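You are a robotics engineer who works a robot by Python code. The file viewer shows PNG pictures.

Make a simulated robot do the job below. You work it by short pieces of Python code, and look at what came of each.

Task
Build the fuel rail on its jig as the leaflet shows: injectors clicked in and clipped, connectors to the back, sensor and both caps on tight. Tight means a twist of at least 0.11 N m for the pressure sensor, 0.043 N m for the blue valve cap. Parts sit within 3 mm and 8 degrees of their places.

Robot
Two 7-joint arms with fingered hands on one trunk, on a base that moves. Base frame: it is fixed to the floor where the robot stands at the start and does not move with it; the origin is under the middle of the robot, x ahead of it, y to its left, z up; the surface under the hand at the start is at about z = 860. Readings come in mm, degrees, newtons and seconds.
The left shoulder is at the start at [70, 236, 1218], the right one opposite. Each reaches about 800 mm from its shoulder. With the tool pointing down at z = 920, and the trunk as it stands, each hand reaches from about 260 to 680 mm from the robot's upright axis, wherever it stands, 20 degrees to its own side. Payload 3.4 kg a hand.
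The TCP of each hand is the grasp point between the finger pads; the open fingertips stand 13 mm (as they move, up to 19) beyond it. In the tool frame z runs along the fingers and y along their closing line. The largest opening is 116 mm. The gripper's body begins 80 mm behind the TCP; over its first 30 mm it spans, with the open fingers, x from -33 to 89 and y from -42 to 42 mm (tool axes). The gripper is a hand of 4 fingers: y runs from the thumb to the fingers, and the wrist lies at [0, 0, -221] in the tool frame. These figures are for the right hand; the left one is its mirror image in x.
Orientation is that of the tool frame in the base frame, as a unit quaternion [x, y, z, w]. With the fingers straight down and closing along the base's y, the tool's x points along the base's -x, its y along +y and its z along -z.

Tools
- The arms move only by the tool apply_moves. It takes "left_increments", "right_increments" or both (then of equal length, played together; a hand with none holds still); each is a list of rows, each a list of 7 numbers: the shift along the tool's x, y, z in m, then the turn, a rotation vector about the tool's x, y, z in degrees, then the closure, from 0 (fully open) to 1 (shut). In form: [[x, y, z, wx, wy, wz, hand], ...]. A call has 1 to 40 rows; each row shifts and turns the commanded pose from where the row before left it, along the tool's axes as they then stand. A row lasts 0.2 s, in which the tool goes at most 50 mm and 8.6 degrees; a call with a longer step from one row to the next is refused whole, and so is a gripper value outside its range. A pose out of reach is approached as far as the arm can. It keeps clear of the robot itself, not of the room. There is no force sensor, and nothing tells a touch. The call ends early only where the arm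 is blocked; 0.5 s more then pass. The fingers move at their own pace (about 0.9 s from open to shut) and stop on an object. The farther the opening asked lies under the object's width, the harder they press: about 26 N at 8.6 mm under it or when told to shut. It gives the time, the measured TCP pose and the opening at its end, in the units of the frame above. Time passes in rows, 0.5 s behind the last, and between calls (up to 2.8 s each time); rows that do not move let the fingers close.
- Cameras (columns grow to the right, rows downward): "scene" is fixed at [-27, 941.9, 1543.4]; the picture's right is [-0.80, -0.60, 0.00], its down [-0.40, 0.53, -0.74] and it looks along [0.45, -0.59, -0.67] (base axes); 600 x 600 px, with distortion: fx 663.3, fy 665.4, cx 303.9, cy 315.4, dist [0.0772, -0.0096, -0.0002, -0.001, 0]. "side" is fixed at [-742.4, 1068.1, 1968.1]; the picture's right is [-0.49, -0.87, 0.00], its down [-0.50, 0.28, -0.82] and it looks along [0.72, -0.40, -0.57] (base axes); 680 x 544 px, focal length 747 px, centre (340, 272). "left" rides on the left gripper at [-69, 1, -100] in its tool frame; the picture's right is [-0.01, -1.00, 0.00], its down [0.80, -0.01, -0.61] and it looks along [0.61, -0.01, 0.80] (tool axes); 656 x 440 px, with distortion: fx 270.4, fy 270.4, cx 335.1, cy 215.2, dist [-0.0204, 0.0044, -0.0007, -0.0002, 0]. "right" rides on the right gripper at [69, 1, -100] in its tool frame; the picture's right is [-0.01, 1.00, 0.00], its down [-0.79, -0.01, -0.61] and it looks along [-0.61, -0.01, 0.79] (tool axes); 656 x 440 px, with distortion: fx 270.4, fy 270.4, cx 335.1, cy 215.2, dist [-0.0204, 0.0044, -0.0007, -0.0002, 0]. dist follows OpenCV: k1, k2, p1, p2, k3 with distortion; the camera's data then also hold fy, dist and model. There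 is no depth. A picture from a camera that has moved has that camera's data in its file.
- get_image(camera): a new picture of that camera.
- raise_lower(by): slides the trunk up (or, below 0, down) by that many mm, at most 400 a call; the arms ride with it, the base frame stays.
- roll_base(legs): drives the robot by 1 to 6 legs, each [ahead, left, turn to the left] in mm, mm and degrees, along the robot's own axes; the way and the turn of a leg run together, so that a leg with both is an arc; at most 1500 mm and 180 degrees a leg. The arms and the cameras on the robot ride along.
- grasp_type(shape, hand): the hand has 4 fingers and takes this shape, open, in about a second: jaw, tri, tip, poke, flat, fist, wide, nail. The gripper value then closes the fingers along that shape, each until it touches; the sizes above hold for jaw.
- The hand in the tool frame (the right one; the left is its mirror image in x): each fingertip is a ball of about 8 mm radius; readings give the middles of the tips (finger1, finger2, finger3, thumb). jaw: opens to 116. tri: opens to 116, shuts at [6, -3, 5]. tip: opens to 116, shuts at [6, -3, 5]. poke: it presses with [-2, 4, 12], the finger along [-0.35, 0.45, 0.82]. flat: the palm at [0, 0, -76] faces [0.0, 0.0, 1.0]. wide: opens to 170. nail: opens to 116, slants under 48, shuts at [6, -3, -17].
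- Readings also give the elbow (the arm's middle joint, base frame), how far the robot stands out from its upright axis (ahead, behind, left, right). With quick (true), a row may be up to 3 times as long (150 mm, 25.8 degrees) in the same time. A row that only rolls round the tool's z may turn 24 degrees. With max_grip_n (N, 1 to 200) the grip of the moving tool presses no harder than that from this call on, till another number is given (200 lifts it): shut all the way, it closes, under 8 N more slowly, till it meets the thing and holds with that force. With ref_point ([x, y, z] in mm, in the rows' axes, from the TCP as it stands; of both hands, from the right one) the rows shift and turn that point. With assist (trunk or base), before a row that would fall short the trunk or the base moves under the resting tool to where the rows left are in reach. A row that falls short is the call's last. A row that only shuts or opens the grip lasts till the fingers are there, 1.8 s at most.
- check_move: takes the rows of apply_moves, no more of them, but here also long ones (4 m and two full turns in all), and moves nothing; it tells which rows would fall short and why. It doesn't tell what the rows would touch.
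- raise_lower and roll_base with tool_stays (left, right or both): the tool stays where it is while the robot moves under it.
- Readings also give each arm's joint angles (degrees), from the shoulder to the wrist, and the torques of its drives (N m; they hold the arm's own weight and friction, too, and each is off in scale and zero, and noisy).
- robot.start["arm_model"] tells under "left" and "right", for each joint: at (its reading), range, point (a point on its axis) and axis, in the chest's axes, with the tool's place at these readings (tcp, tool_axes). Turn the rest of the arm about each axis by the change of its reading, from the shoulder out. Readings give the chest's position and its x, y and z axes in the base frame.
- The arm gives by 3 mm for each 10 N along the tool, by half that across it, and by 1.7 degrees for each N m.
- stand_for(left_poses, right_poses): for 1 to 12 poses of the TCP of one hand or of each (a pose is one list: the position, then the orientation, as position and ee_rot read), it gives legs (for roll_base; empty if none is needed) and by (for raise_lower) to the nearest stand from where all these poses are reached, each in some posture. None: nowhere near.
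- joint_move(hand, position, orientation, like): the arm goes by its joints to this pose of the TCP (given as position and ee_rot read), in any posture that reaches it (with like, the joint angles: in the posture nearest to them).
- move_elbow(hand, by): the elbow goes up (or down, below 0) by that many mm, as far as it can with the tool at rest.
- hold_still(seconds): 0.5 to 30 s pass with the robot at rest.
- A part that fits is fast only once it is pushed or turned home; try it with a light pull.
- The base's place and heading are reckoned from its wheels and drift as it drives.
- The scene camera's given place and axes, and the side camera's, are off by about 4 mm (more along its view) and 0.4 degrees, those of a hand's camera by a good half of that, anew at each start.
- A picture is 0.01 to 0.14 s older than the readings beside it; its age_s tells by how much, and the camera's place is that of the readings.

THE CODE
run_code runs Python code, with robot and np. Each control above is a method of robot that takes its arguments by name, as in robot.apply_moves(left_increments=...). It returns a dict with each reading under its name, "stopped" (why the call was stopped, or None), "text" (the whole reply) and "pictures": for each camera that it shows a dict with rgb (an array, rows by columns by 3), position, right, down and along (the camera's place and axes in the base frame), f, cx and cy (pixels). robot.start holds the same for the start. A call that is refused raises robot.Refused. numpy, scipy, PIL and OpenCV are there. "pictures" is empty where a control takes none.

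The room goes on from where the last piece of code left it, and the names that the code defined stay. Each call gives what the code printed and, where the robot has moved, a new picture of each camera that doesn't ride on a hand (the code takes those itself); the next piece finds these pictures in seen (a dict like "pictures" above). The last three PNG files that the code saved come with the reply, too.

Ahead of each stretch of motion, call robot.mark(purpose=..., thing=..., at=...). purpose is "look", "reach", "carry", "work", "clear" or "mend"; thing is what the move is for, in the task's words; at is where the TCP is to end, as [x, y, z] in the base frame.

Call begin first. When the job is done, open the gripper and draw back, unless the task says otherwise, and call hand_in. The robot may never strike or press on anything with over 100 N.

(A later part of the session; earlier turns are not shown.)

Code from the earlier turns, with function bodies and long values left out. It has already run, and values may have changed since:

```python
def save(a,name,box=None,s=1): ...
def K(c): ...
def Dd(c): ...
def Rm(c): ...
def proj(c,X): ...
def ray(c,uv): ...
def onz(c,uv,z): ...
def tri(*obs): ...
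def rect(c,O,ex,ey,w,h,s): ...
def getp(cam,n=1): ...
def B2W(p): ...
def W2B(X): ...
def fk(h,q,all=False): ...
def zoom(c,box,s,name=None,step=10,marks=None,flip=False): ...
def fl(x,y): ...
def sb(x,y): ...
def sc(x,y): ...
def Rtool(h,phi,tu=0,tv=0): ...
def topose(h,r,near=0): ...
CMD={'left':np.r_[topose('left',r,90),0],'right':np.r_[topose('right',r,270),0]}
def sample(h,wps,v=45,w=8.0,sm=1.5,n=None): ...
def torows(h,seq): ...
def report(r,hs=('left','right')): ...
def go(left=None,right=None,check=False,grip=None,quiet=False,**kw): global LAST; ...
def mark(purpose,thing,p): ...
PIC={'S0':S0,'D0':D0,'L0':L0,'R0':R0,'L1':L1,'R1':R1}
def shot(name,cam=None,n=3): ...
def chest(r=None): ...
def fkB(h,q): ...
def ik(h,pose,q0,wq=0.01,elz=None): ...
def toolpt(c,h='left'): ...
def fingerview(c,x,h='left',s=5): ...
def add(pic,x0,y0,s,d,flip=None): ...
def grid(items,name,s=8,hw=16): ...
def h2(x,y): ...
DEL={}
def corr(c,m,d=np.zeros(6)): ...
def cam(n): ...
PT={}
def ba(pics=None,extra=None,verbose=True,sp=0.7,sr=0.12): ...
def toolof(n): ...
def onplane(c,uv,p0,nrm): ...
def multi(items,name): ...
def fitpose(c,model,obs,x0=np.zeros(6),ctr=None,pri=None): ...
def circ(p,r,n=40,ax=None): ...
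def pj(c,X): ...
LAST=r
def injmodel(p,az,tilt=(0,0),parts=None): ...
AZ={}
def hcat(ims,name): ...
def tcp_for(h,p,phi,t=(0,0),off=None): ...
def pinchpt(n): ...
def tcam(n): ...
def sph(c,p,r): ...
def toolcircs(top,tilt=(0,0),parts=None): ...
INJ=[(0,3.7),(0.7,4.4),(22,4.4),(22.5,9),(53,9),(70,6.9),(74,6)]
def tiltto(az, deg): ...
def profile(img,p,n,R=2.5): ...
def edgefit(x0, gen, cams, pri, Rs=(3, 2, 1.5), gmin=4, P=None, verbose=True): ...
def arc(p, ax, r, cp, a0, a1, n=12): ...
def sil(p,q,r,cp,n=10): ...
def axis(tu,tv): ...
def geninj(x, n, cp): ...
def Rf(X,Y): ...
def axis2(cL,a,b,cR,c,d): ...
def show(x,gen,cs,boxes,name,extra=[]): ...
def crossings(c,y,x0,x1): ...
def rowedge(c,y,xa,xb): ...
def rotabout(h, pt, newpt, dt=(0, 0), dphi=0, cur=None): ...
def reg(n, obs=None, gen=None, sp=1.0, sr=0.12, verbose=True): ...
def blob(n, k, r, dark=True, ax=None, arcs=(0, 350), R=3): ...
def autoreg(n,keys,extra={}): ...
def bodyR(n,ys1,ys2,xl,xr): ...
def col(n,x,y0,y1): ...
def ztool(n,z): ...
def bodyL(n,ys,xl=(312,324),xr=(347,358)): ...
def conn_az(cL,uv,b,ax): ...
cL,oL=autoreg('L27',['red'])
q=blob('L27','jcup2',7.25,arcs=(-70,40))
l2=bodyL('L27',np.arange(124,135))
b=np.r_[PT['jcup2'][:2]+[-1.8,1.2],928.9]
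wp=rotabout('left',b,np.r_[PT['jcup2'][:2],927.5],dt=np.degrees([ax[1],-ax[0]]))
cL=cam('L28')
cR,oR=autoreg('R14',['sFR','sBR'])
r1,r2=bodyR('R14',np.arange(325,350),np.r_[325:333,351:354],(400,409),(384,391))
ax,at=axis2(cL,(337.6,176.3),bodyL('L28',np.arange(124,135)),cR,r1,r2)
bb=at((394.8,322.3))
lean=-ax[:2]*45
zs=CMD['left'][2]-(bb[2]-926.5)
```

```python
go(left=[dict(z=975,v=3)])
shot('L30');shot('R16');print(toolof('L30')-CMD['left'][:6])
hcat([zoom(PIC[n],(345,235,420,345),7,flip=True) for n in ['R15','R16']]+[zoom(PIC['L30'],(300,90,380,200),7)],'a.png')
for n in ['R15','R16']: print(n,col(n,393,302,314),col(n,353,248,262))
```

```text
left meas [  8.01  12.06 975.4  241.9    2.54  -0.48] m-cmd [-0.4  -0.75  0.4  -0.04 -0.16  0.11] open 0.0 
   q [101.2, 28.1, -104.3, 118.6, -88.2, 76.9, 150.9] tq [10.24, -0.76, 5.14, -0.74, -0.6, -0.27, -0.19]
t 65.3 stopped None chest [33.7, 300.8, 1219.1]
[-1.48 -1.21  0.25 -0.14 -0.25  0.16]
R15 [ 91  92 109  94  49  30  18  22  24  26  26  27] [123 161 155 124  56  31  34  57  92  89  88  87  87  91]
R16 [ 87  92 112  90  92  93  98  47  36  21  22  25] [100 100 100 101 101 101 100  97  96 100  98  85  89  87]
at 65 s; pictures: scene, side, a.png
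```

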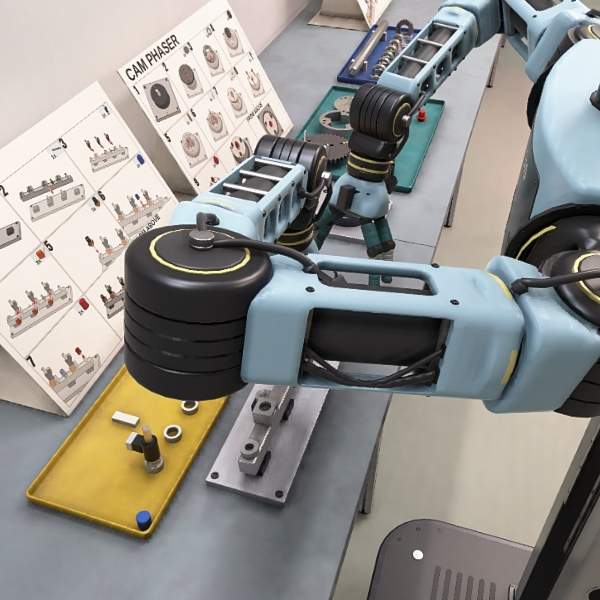

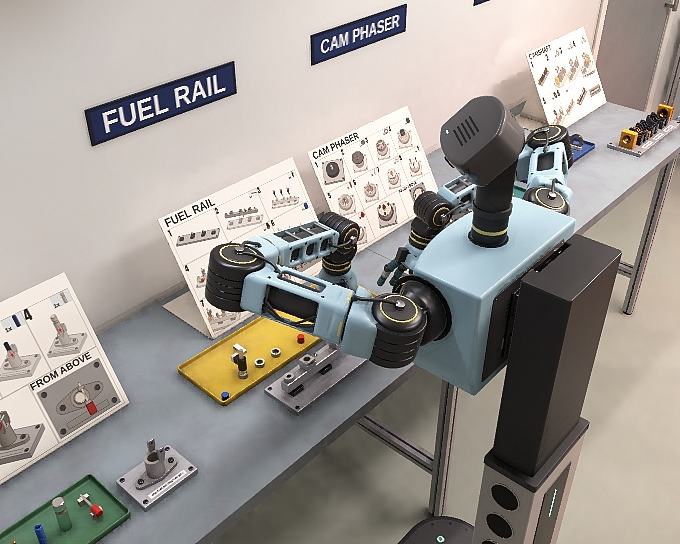

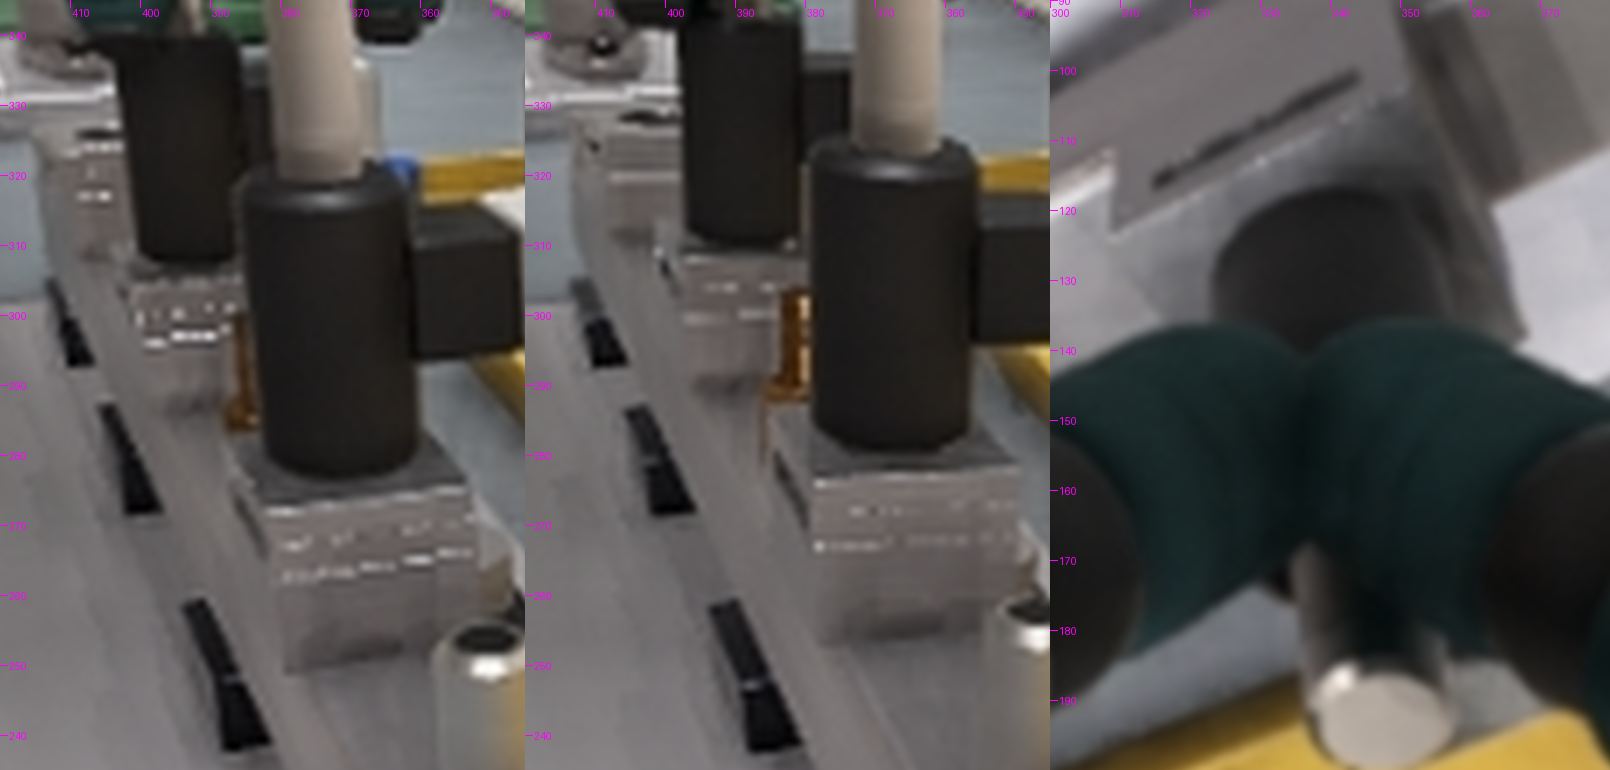

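```python
mark('clear','injector',CMD['left'][:3]+[0,0,30])
go(left=[dict(o=22,n=4)],sm=0.5)
shot('L31');shot('R17')
hcat([zoom(PIC[n],(325,195,420,365),5,flip=True) for n in ['R11','R17']]+[zoom(PIC['L31'],(280,70,400,210),6)],'a.png')
```

```text
left meas [  7.29  12.73 975.3  241.79   2.54  -0.48] m-cmd [-1.12 -0.08  0.3  -0.15 -0.16  0.1 ] open 19.9 
   q [101.1, 28.1, -104.4, 118.6, -88.3, 76.8, 150.9] tq [10.33, -0.43, 5.2, 0.06, -0.05, 0.03, -0.16]
t 67.7 stopped None chest [34.2, 301.1, 1219.1]
at 68 s; pictures: scene, side, a.png
```

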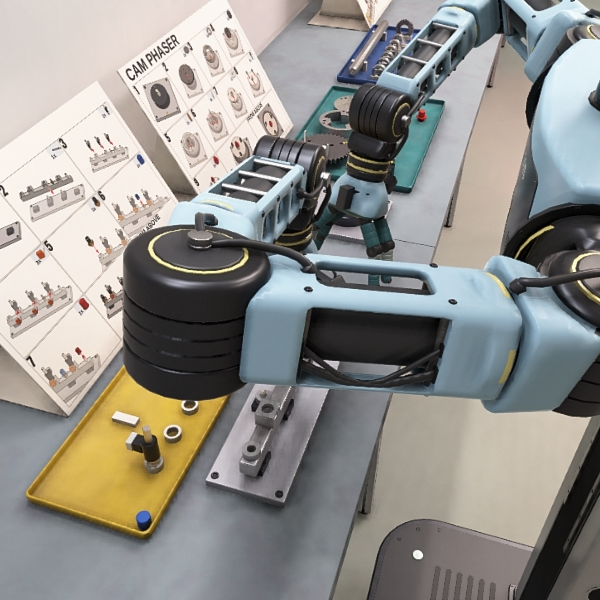

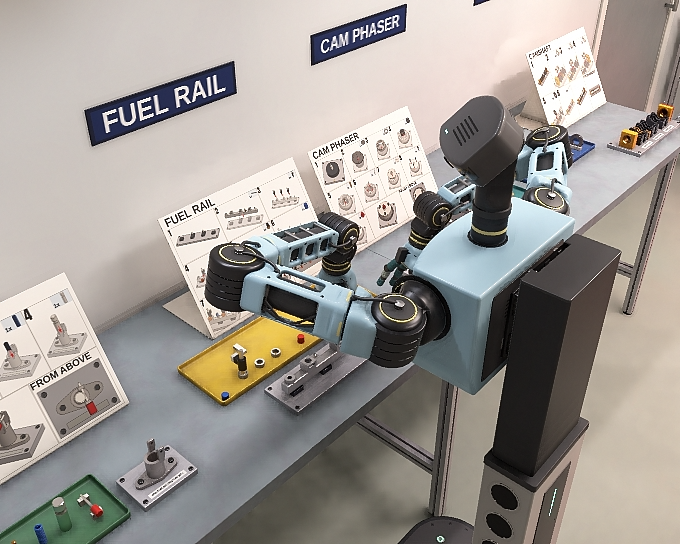

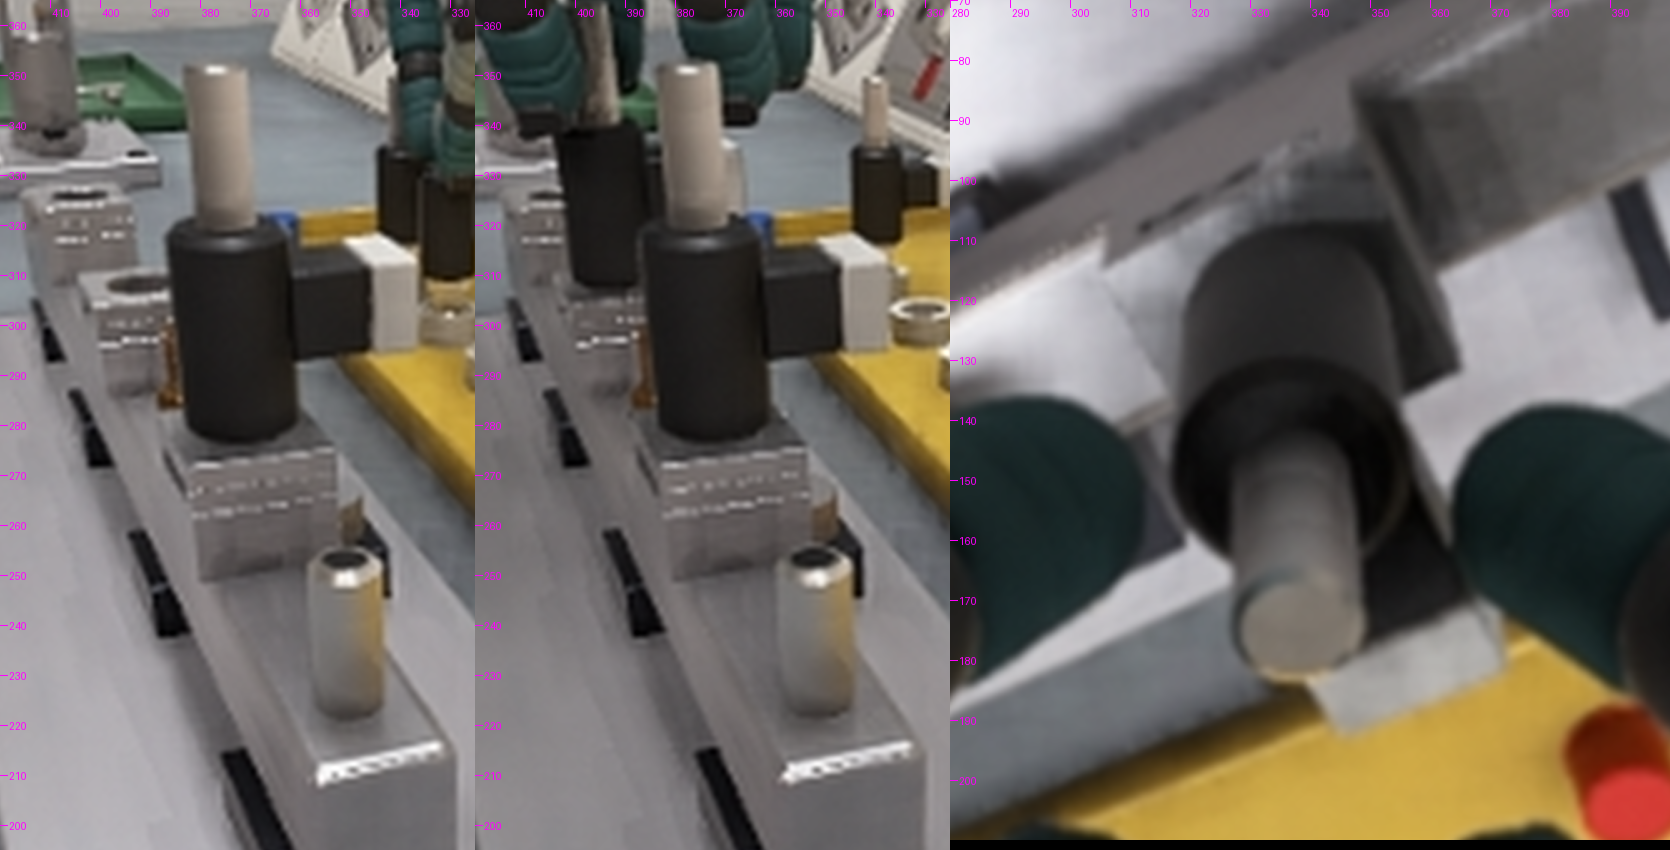

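```python
phi=240-(90-AZ[1]);g=PT['inj1']-[0,0,12.5];OFF=[-20.3,0.8,4]
p=tcp_for('left',g,phi,off=OFF)
mark('reach','injector',p)
go(left=[dict(d=[0,0,34],v=18),dict(p=p+[10,-8,55],phi=phi,t=[0,0],o=24),dict(p=p+[0,0,25],v=20),dict(p=p,v=8)])
c=shot('L32')
tc=tcam('L32');print(toolof('L32')-CMD['left'][:6])
hcat([zoom(c,(290,85,400,205),7,marks=[proj(tc,x) for x in toolcircs([-19,2,-8.5],parts=INJ[:5])])],'a.png')
```

```text
left meas [-160.44  136.91  929.1   238.34    0.1    -0.05] m-cmd [-0.6   0.59  0.14 -0.06  0.1  -0.05] open 21.5 
   q [94.9, 46.2, -108.1, 96.8, -88.3, 75.0, 107.9] tq [11.24, -0.62, 5.37, 0.43, -0.11, -0.04, -0.13]
t 70.8 stopped None chest [34.2, 302.6, 1219.0]
[ 0.23 -0.32  0.22 -0.04 -0.01 -0.14]
at 71 s; pictures: scene, side, a.png
```

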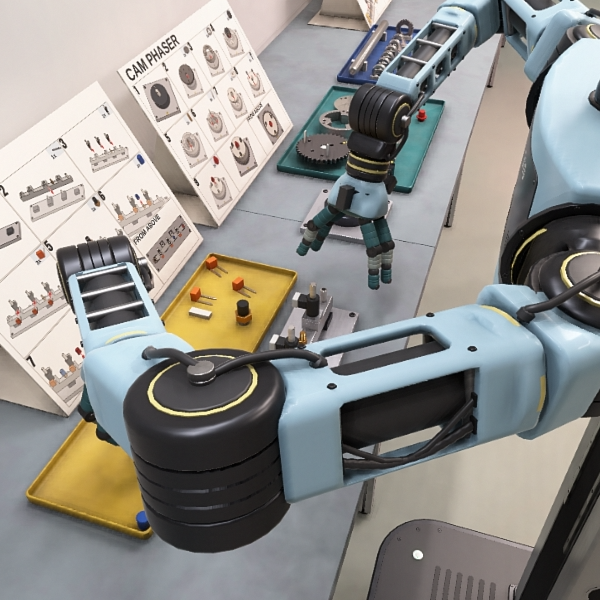

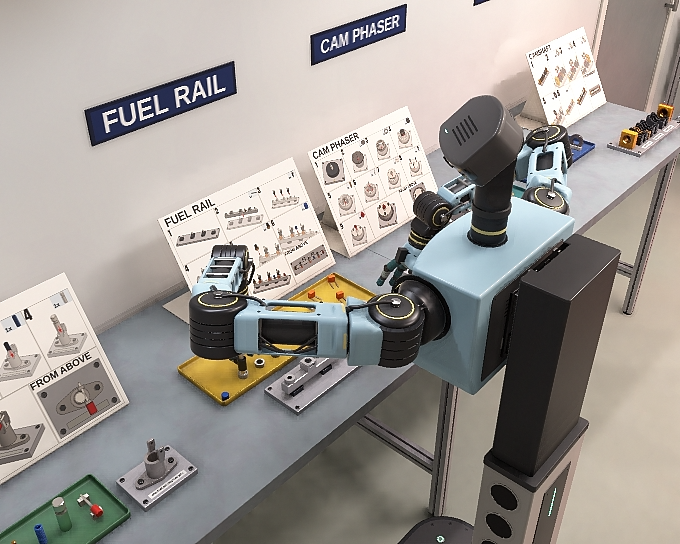

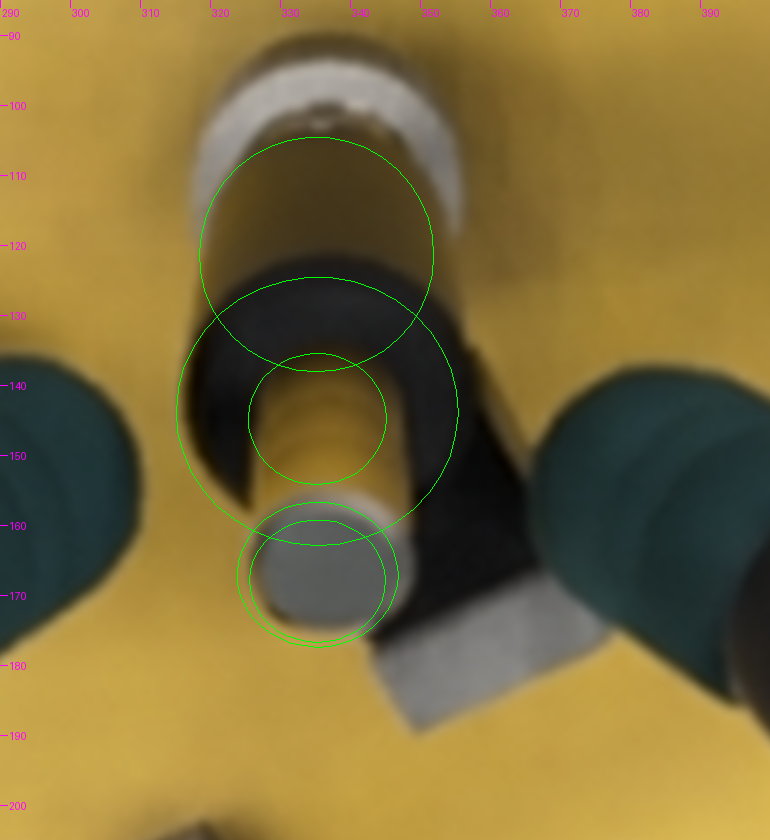

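```python
xt=Rtool('left',*CMD['left'][3:6])[:,0]
go(left=[dict(d=-0.9*xt,o=17,n=1)],sm=0.0,quiet=True)
c=shot('L33')
go(left=[dict(c=1,n=1)],sm=0.0,quiet=True);print(LAST['left_grip_width'])
shot('L34')
PT['jcup1']=2*PT['jcup2']-PT['jcup3']
p=tcp_for('left',np.r_[PT['jcup1'][:2],1002],240,off=[-19,2,4])
mark('carry','injector',p-[0,0,30])
go(left=[dict(d=[0,0,14],v=7),dict(d=[0,0,20],v=15),dict(d=[10,-14,50],v=22),dict(p=p+[-6,10,8],phi=240,v=28),dict(p=p,v=6)],sm=2)
shot('L35');shot('R18')
hcat([zoom(PIC['L33'],(310,75,365,190),7),zoom(PIC['L34'],(310,75,365,190),7),zoom(PIC['L35'],(295,75,375,205),7),zoom(PIC['R18'],(380,305,430,385),10,flip=True)],'a.png')
```

```text
1.3
left meas [ -82.32   14.5  1007.    239.84   -0.16    0.2 ] m-cmd [ 0.33 -1.61  1.   -0.16 -0.16  0.2 ] open 1.4 
   q [104.3, 47.4, -102.6, 125.1, -83.2, 83.0, 135.7] tq [9.07, -1.49, 5.06, 0.06, -0.04, -0.03, -0.11]
t 76.9 stopped None chest [33.9, 302.3, 1219.3]
at 77 s; pictures: scene, side, a.png
```

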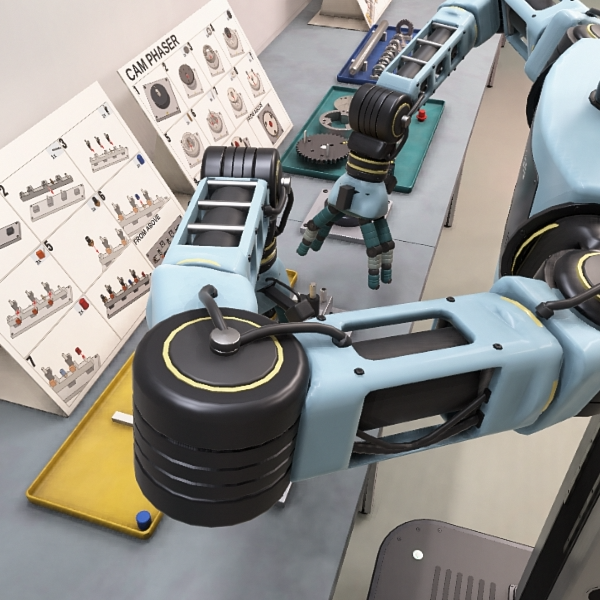

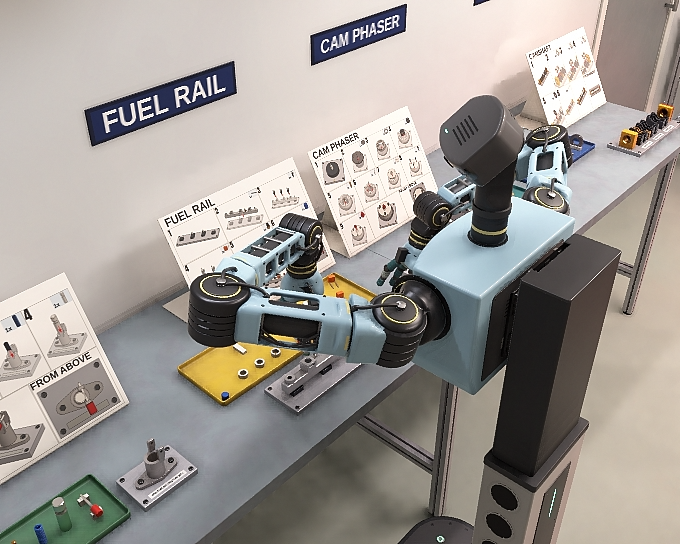

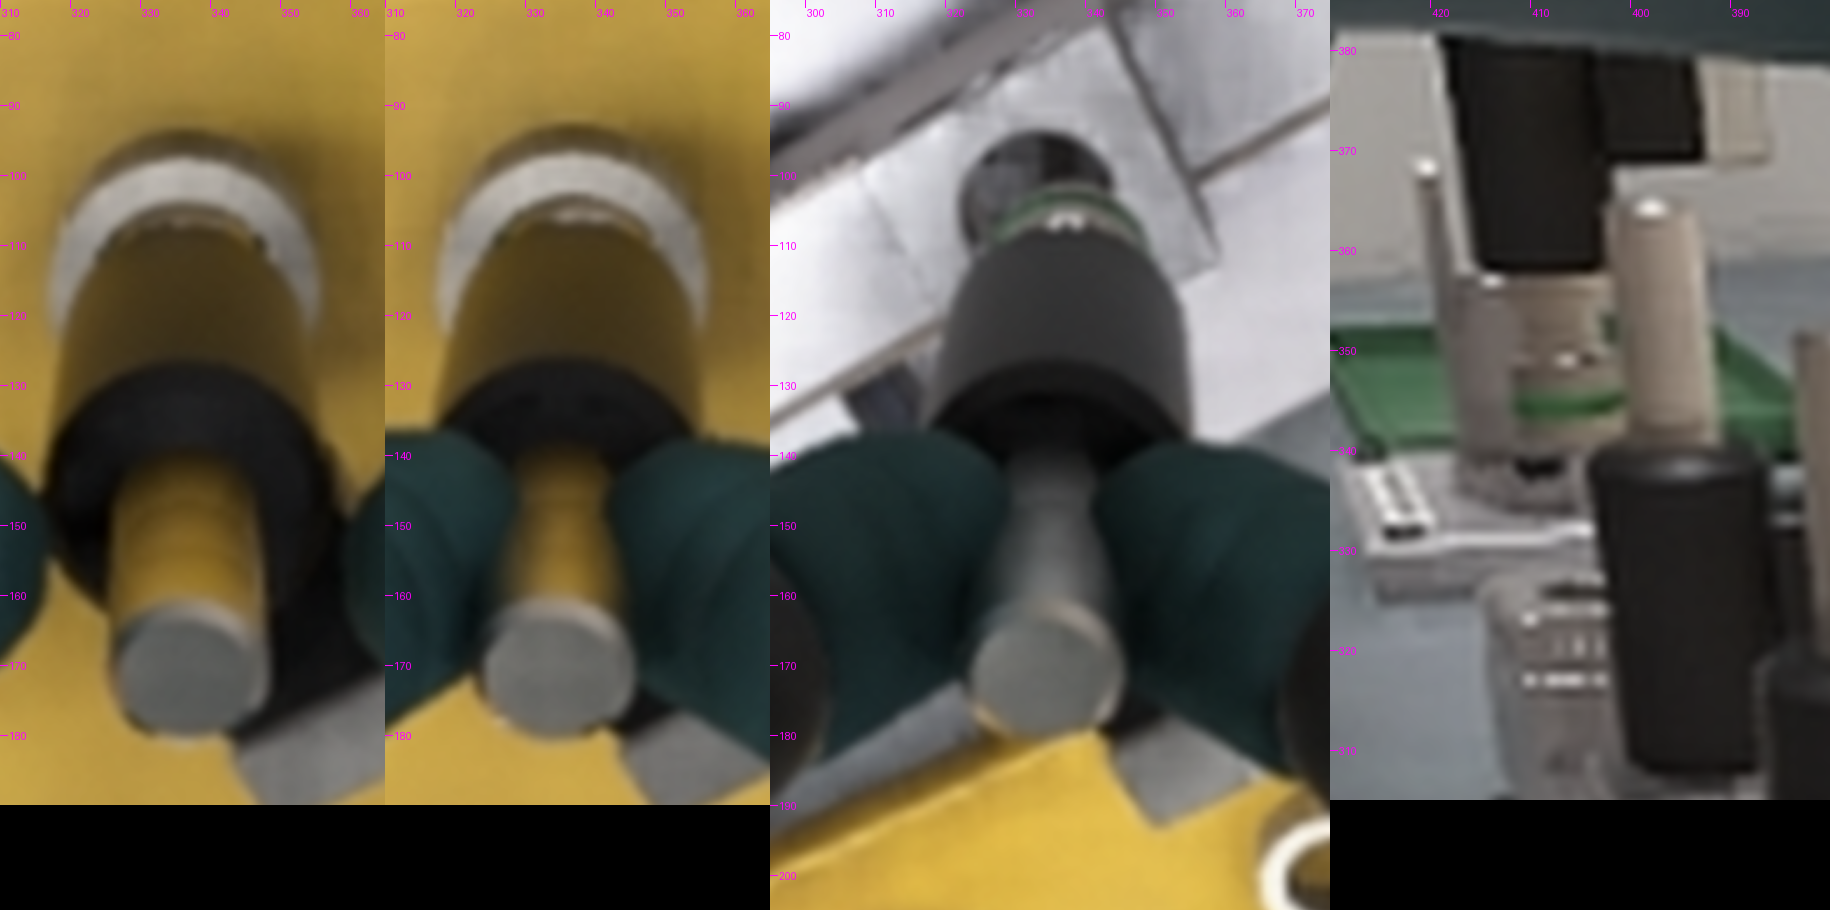

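```python
PT['j1BL']=PT['jcup1']+[-12.95,12.1,0];PT['j1FR']=PT['jcup1']+[12.95,-12.1,0]
q=blob('L35','jcup1',7.25,arcs=(-80,80));print(q)
cL=reg('L35',dict(jcup1=(333.1,105.4),j1BL=(295+449/7,75+262/7)))
DEL['R18']=DEL['R14'].copy();cR,oR=autoreg('R18',['sFR','sBR']);print(pj(cR,PT['jcup1']))
r1,r2=bodyR('R18',np.arange(360,379),np.arange(359,368),(412,422),(399,406))
a=np.polyfit(np.arange(360,379),[rowedge(PIC['R18'],y,412,421) for y in range(360,379)],1);print(a,[rowedge(PIC['R18'],y,399,406) for y in range(359,368)])
hw=(np.polyval(a,366)-np.mean([rowedge(PIC['R18'],y,399,406) for y in (365,366,367)]))/2
r1,r2=[(np.polyval(a,y)-hw*(1+(y-366)*.0012),y) for y in (360,378)]
l2=bodyL('L35',np.arange(116,124));print(l2,r1,r2,hw)
ax,at=axis2(cL,(334.7,170.7),l2,cR,r1,r2)
b=at((406.5,340.7));print(ax*57.3,b,b-PT['jcup1'],at((408.3,358.3)));az=conn_az(cL,(295+390/7,75+829/7),b,ax);print(az)
hcat([zoom(cL,(300,80,370,200),7,marks=[pj(cL,circ(PT['jcup1'],7.25)),pj(cL,circ(b+ax*5,7)),pj(cL,circ(b+ax*21,9.1))]),zoom(cR,(380,305,430,385),10,flip=True,marks=[pj(cR,circ(PT['jcup1'],7.25)),pj(cR,circ(b+ax*5,7)),pj(cR,circ(b+ax*21,9.1))])],'a.png')
```

```text
(np.float64(333.41790273801354), np.float64(105.93975085427118))
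L35 reg [-0.42  1.4  -0.12  0.04  0.02  0.02] {'jcup1': [-0.0, 0.2], 'j1BL': [0.1, -0.3]}
R18 reg [ 0.3   1.02  1.18  0.06 -0.01 -0.01] {'sFR': [-0.0, 0.1], 'sBR': [-0.0, 0.1]}
[403.79 326.13]
[  0.15 363.46] [np.float64(402.29411764705884), np.float64(402.4), np.float64(402.5365296803653), np.float64(402.50373134328356), np.float64(402.5378787878788), np.float64(399.6729957805907), np.float64(401.755033557047), np.float64(401.5959595959596), np.float64(401.72033898305085)]
(np.float64(336.4267573754388), np.float64(119.5)) (np.float64(408.40417911411157), 360) (np.float64(410.8626396417457), 378) 7.533221911303826
[ 0.93 -0.11 57.29] [-93.34  -1.91 943.36] [-2.93 -0.56 17.77] [-92.55  -1.21 964.24]
corner radius 29.644696489550743
92.04978908106558
at 77 s; pictures: a.png
```

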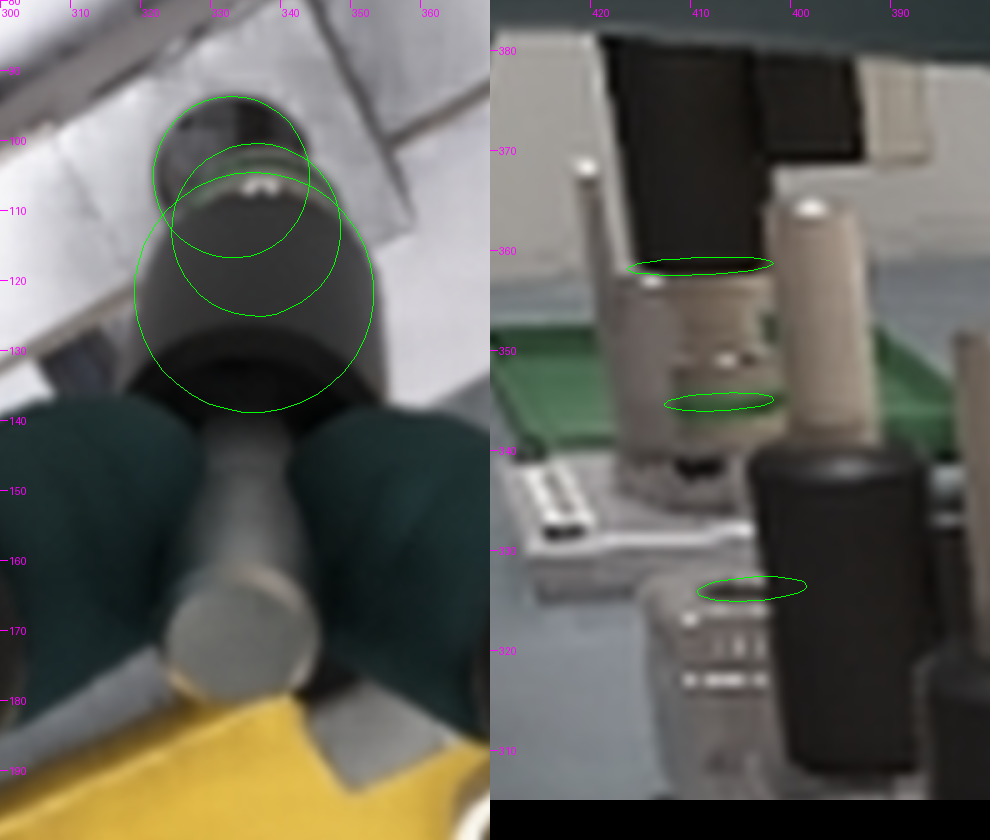

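```python
b=b+[0.3,0.5,0]
wp=rotabout('left',b,np.r_[PT['jcup1'][:2],929.5],dt=np.degrees([ax[1],-ax[0]]),dphi=89.6-az)
w1=dict(wp);w1['p']=wp['p']+[0,0,5];w1['v']=5
go(left=[w1,dict(p=wp['p'],v=3)])
shot('L36');shot('R19')
cL=cam('L36');DEL['R19']=DEL['R18'].copy();cR,oR=autoreg('R19',['sFR','sBR'])
hcat([zoom(cL,(300,75,375,145),10),zoom(cR,(380,305,430,375),10,flip=True,marks=[pj(cR,circ(PT['jcup1'],7.25)),pj(cR,circ(PT['jcup1']+[0,0,25],9.1))])],'a.png')
```

```text
left meas [-82.05  16.84 992.8  237.76  -0.09  -0.72] m-cmd [-1.75  1.01  0.52  0.21  0.02  0.21] open 1.4 
   q [102.4, 47.7, -103.6, 125.5, -85.6, 80.9, 133.9] tq [9.2, -1.65, 5.14, 0.25, -0.05, 0.01, -0.12]
t 78.5 stopped None chest [33.9, 302.3, 1219.3]
R19 reg [ 0.32  0.97  1.19  0.06 -0.01 -0.01] {'sFR': [-0.0, 0.1], 'sBR': [-0.0, 0.1]}
at 79 s; pictures: scene, side, a.png
```

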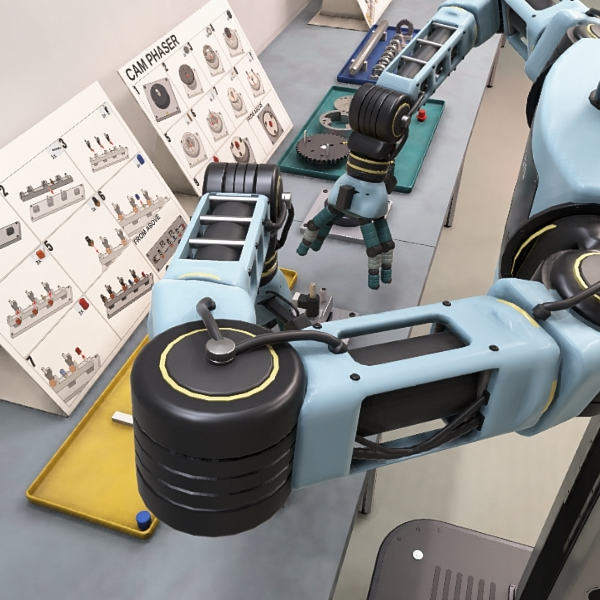

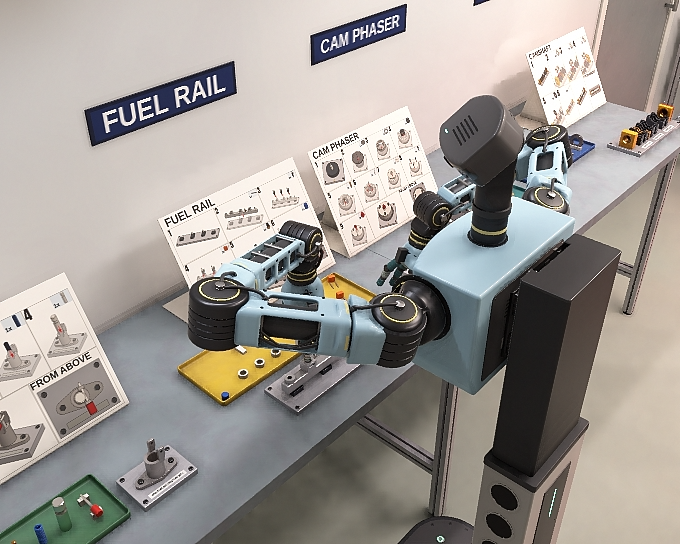

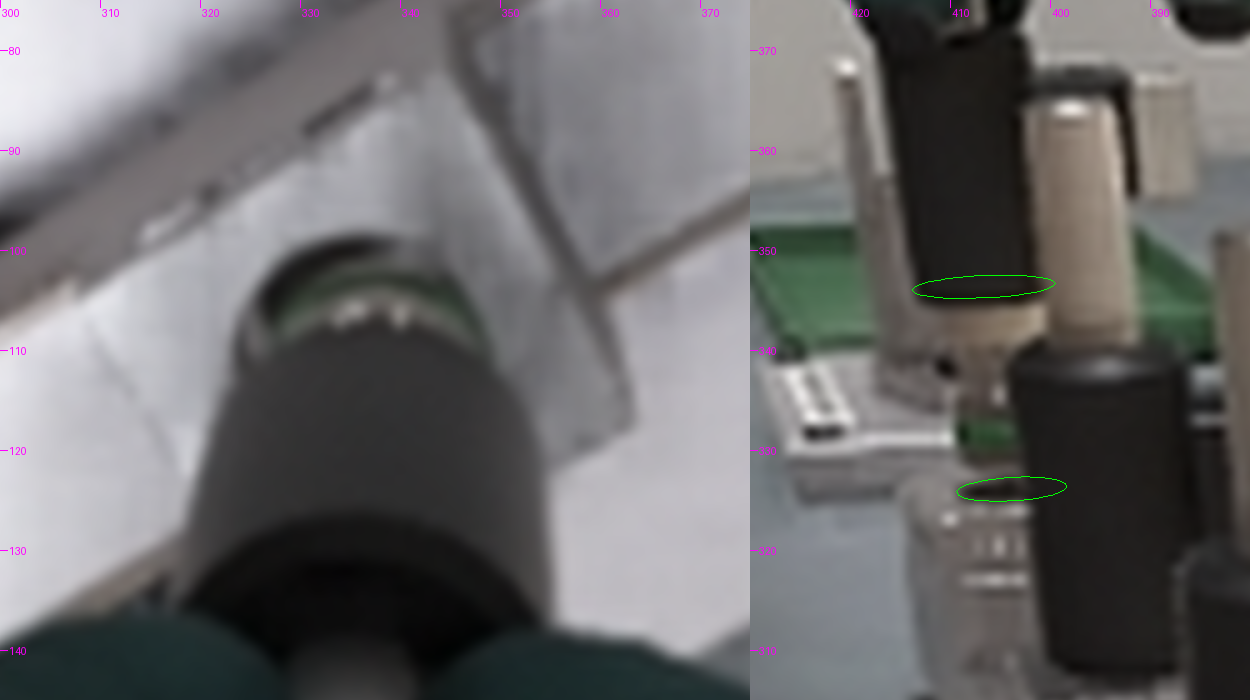

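```python
go(left=[dict(d=[0.9,0,-1.5],v=1.5),dict(d=[0,0,-9],v=2.5)])
shot('L37');shot('R20')
hcat([zoom(PIC['L37'],(295,75,375,205),6),zoom(PIC['R20'],(380,305,430,380),10,flip=True)],'a.png')
```

```text
left meas [-78.54  16.28 981.9  237.76  -0.04  -0.62] m-cmd [0.86 0.45 0.12 0.21 0.07 0.32] open 1.5 
   q [101.2, 47.1, -104.4, 125.2, -87.1, 79.9, 134.4] tq [9.17, -0.63, 4.82, 0.5, -0.03, -0.08, -0.17]
t 80.1 stopped None chest [34.0, 302.4, 1219.3]
at 80 s; pictures: scene, side, a.png
```

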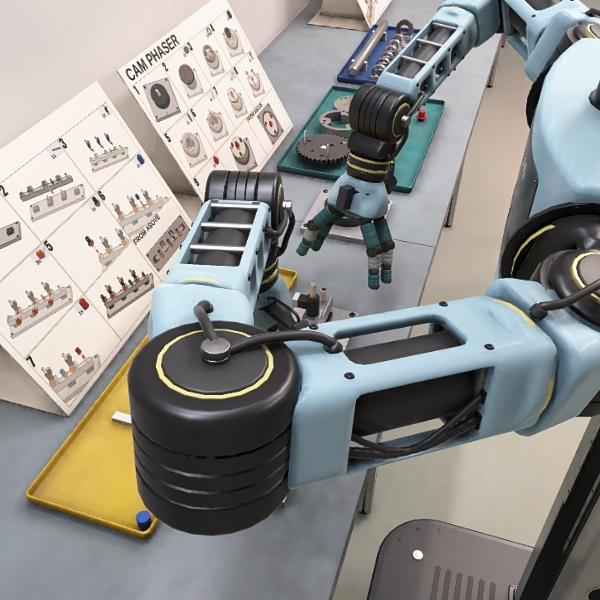

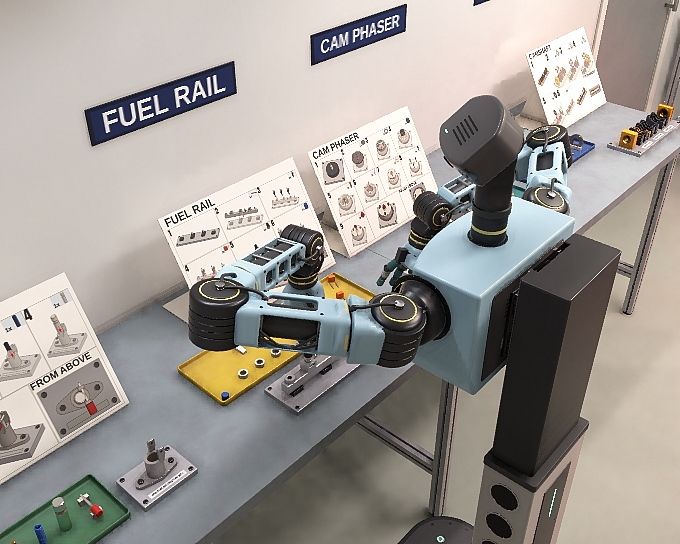

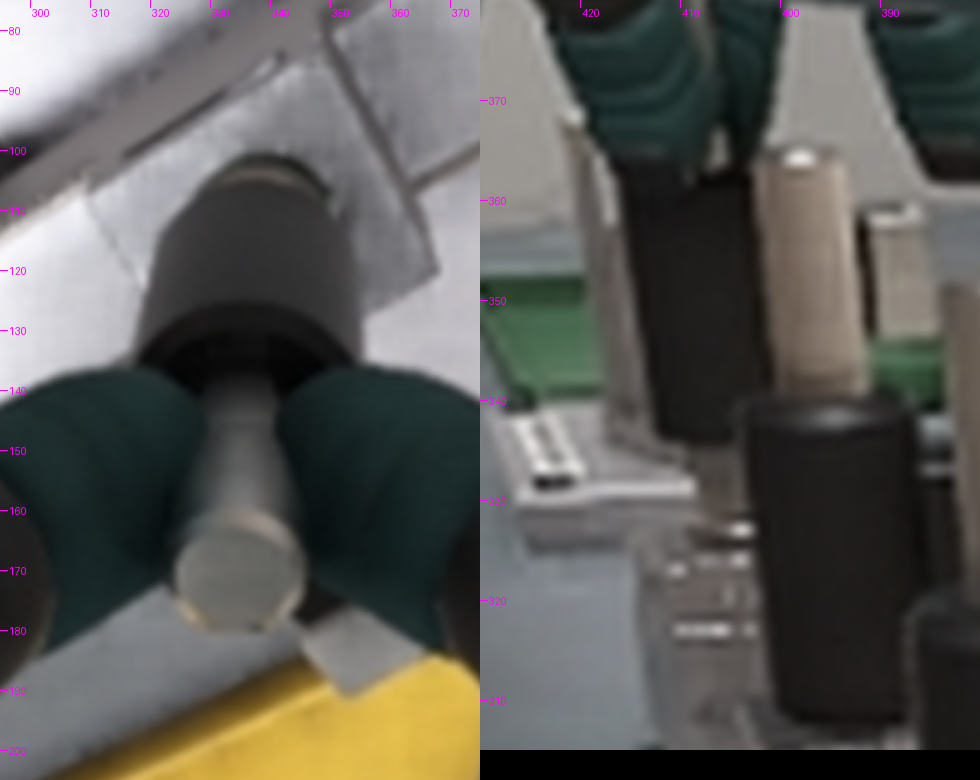

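```python
cL=reg('L37',dict(j1BL=(295+439/6,75+270/6),j1FR=(295+91/6,75+196/6)))
b=np.r_[PT['jcup1'][:2],918.0];top_=W2B(onz(cL,(334.9,170),918+75));ax=(top_-b)/np.linalg.norm(top_-b);print(ax*57.3)
az=conn_az(cL,(295+351/6,75+699/6),b,ax);print(az)
wp=rotabout('left',b,b+[-0.6,-0.2,-5],dphi=np.clip(89.6-az,-6,6));wp['v']=3;wp['w']=3
zs=CMD['left'][2]-11.7
mark('work','injector',np.r_[CMD['left'][:2],zs])
go(left=[wp,dict(z=zs-1,v=3),dict(z=zs-5.5,v=2)])
shot('L38');shot('R21');print(toolof('L38')-CMD['left'][:6])
go(left=[dict(z=zs+2.5,v=3)])
shot('L39');shot('R22');print(toolof('L39')-CMD['left'][:6])
hcat([zoom(PIC['L38'],(295,75,375,205),6)]+[zoom(PIC[n],(380,290,430,370),10,flip=True) for n in ['R21','R22']],'a.png')
```

```text
L37 reg [ 0.06  1.09  1.57  0.03 -0.01  0.  ] {'j1BL': [1.3, 0.2], 'j1FR': [-0.5, -0.1]}
[ 1.62 -0.66 57.27]
corner radius 29.562181127789287
91.67912450817447
left meas [-80.64  14.78 968.6  235.57  -0.21  -0.41] m-cmd [-1.25 -0.41  4.02  0.1  -0.09  0.52] open 2.0 
   q [100.7, 46.2, -106.5, 124.6, -88.4, 78.4, 132.4] tq [3.74, -2.56, 1.2, 1.21, 0.67, -1.49, -0.14]
t 82.3 stopped None chest [32.9, 301.5, 1218.6]
[-1.18 -0.67  5.23  0.05 -0.22  0.58]
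left meas [-79.69  14.45 971.5  235.8   -0.1   -0.97] m-cmd [-0.3  -0.73 -1.08  0.33  0.01 -0.04] open 1.9 
   q [101.0, 47.0, -106.1, 125.5, -88.3, 78.2, 132.6] tq [10.57, -0.67, 6.03, 0.58, 0.16, -0.01, -0.15]
t 84.0 stopped None chest [34.8, 302.2, 1218.6]
[-1.17 -0.38 -1.27  0.17 -0.07  0.07]
at 84 s; pictures: scene, side, a.png
```

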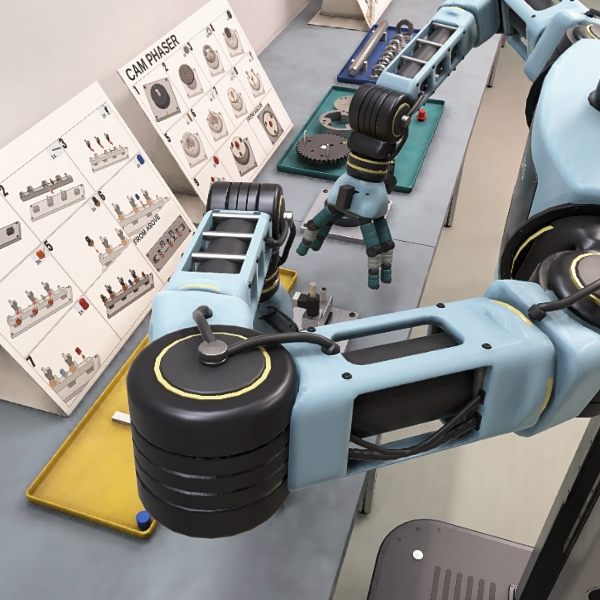

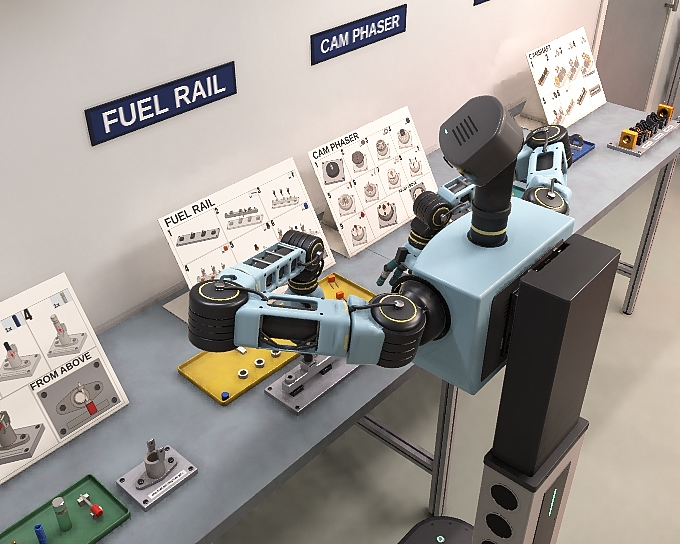

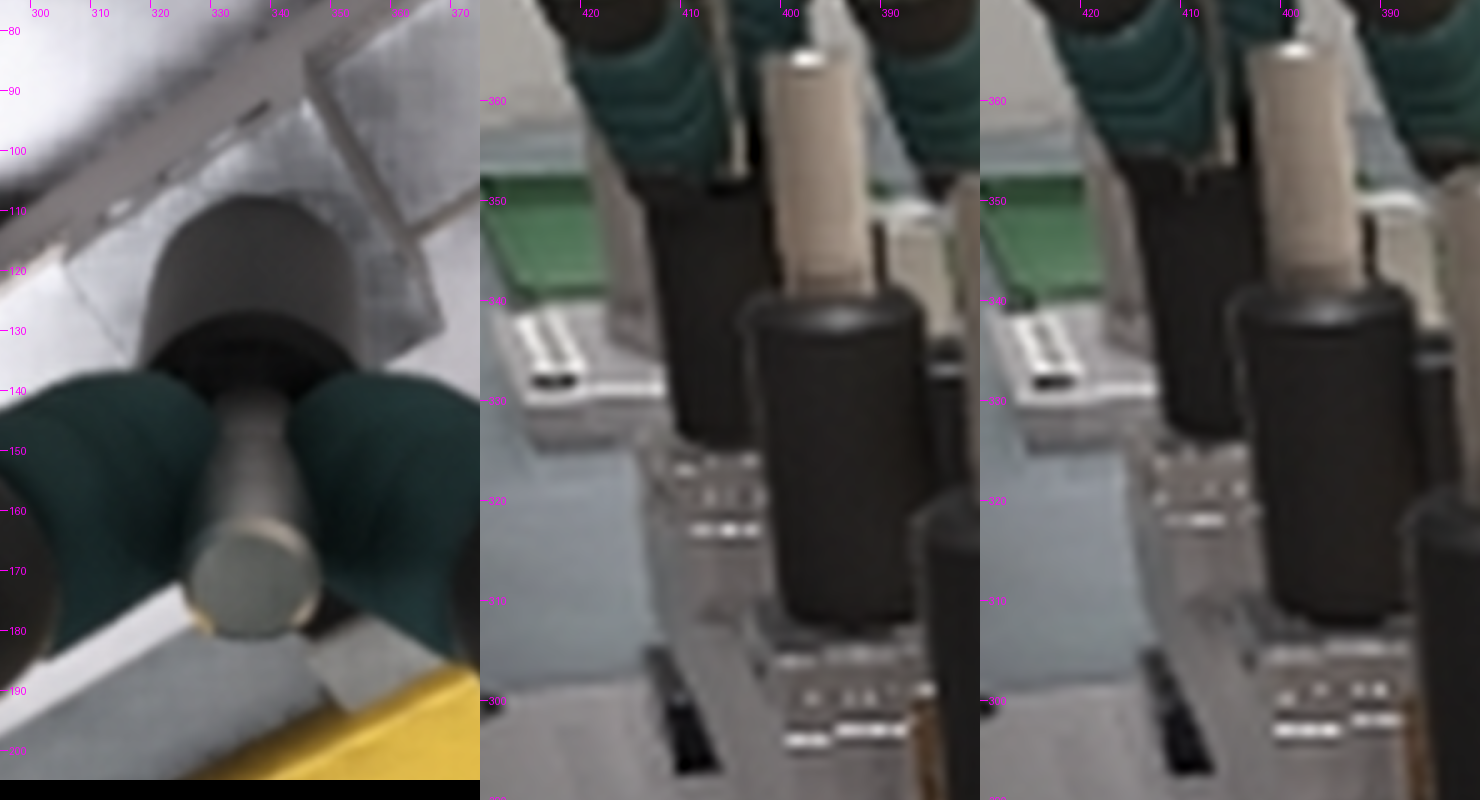

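```python
go(left=[dict(z=zs-0.8,v=2.5)],sm=0.5,quiet=True)
mark('clear','injector',[-215,-15,940])
go(left=[dict(o=22,n=1)],sm=0,quiet=True)
go(left=[dict(d=[0,0,36],v=18)],quiet=True)
shot('L40');shot('R23')
hcat([zoom(PIC['R23'],(20,165,135,225),9,flip=True)],'a.png')
hcat([zoom(PIC['R2'],(250,85,380,205),10)],'b.png')
save(PIC['L40']['rgb'][::-1,::-1].copy(),'c.png',s=2)
```

```text
at 87 s; pictures: scene, side, a.png, b.png, c.png
```

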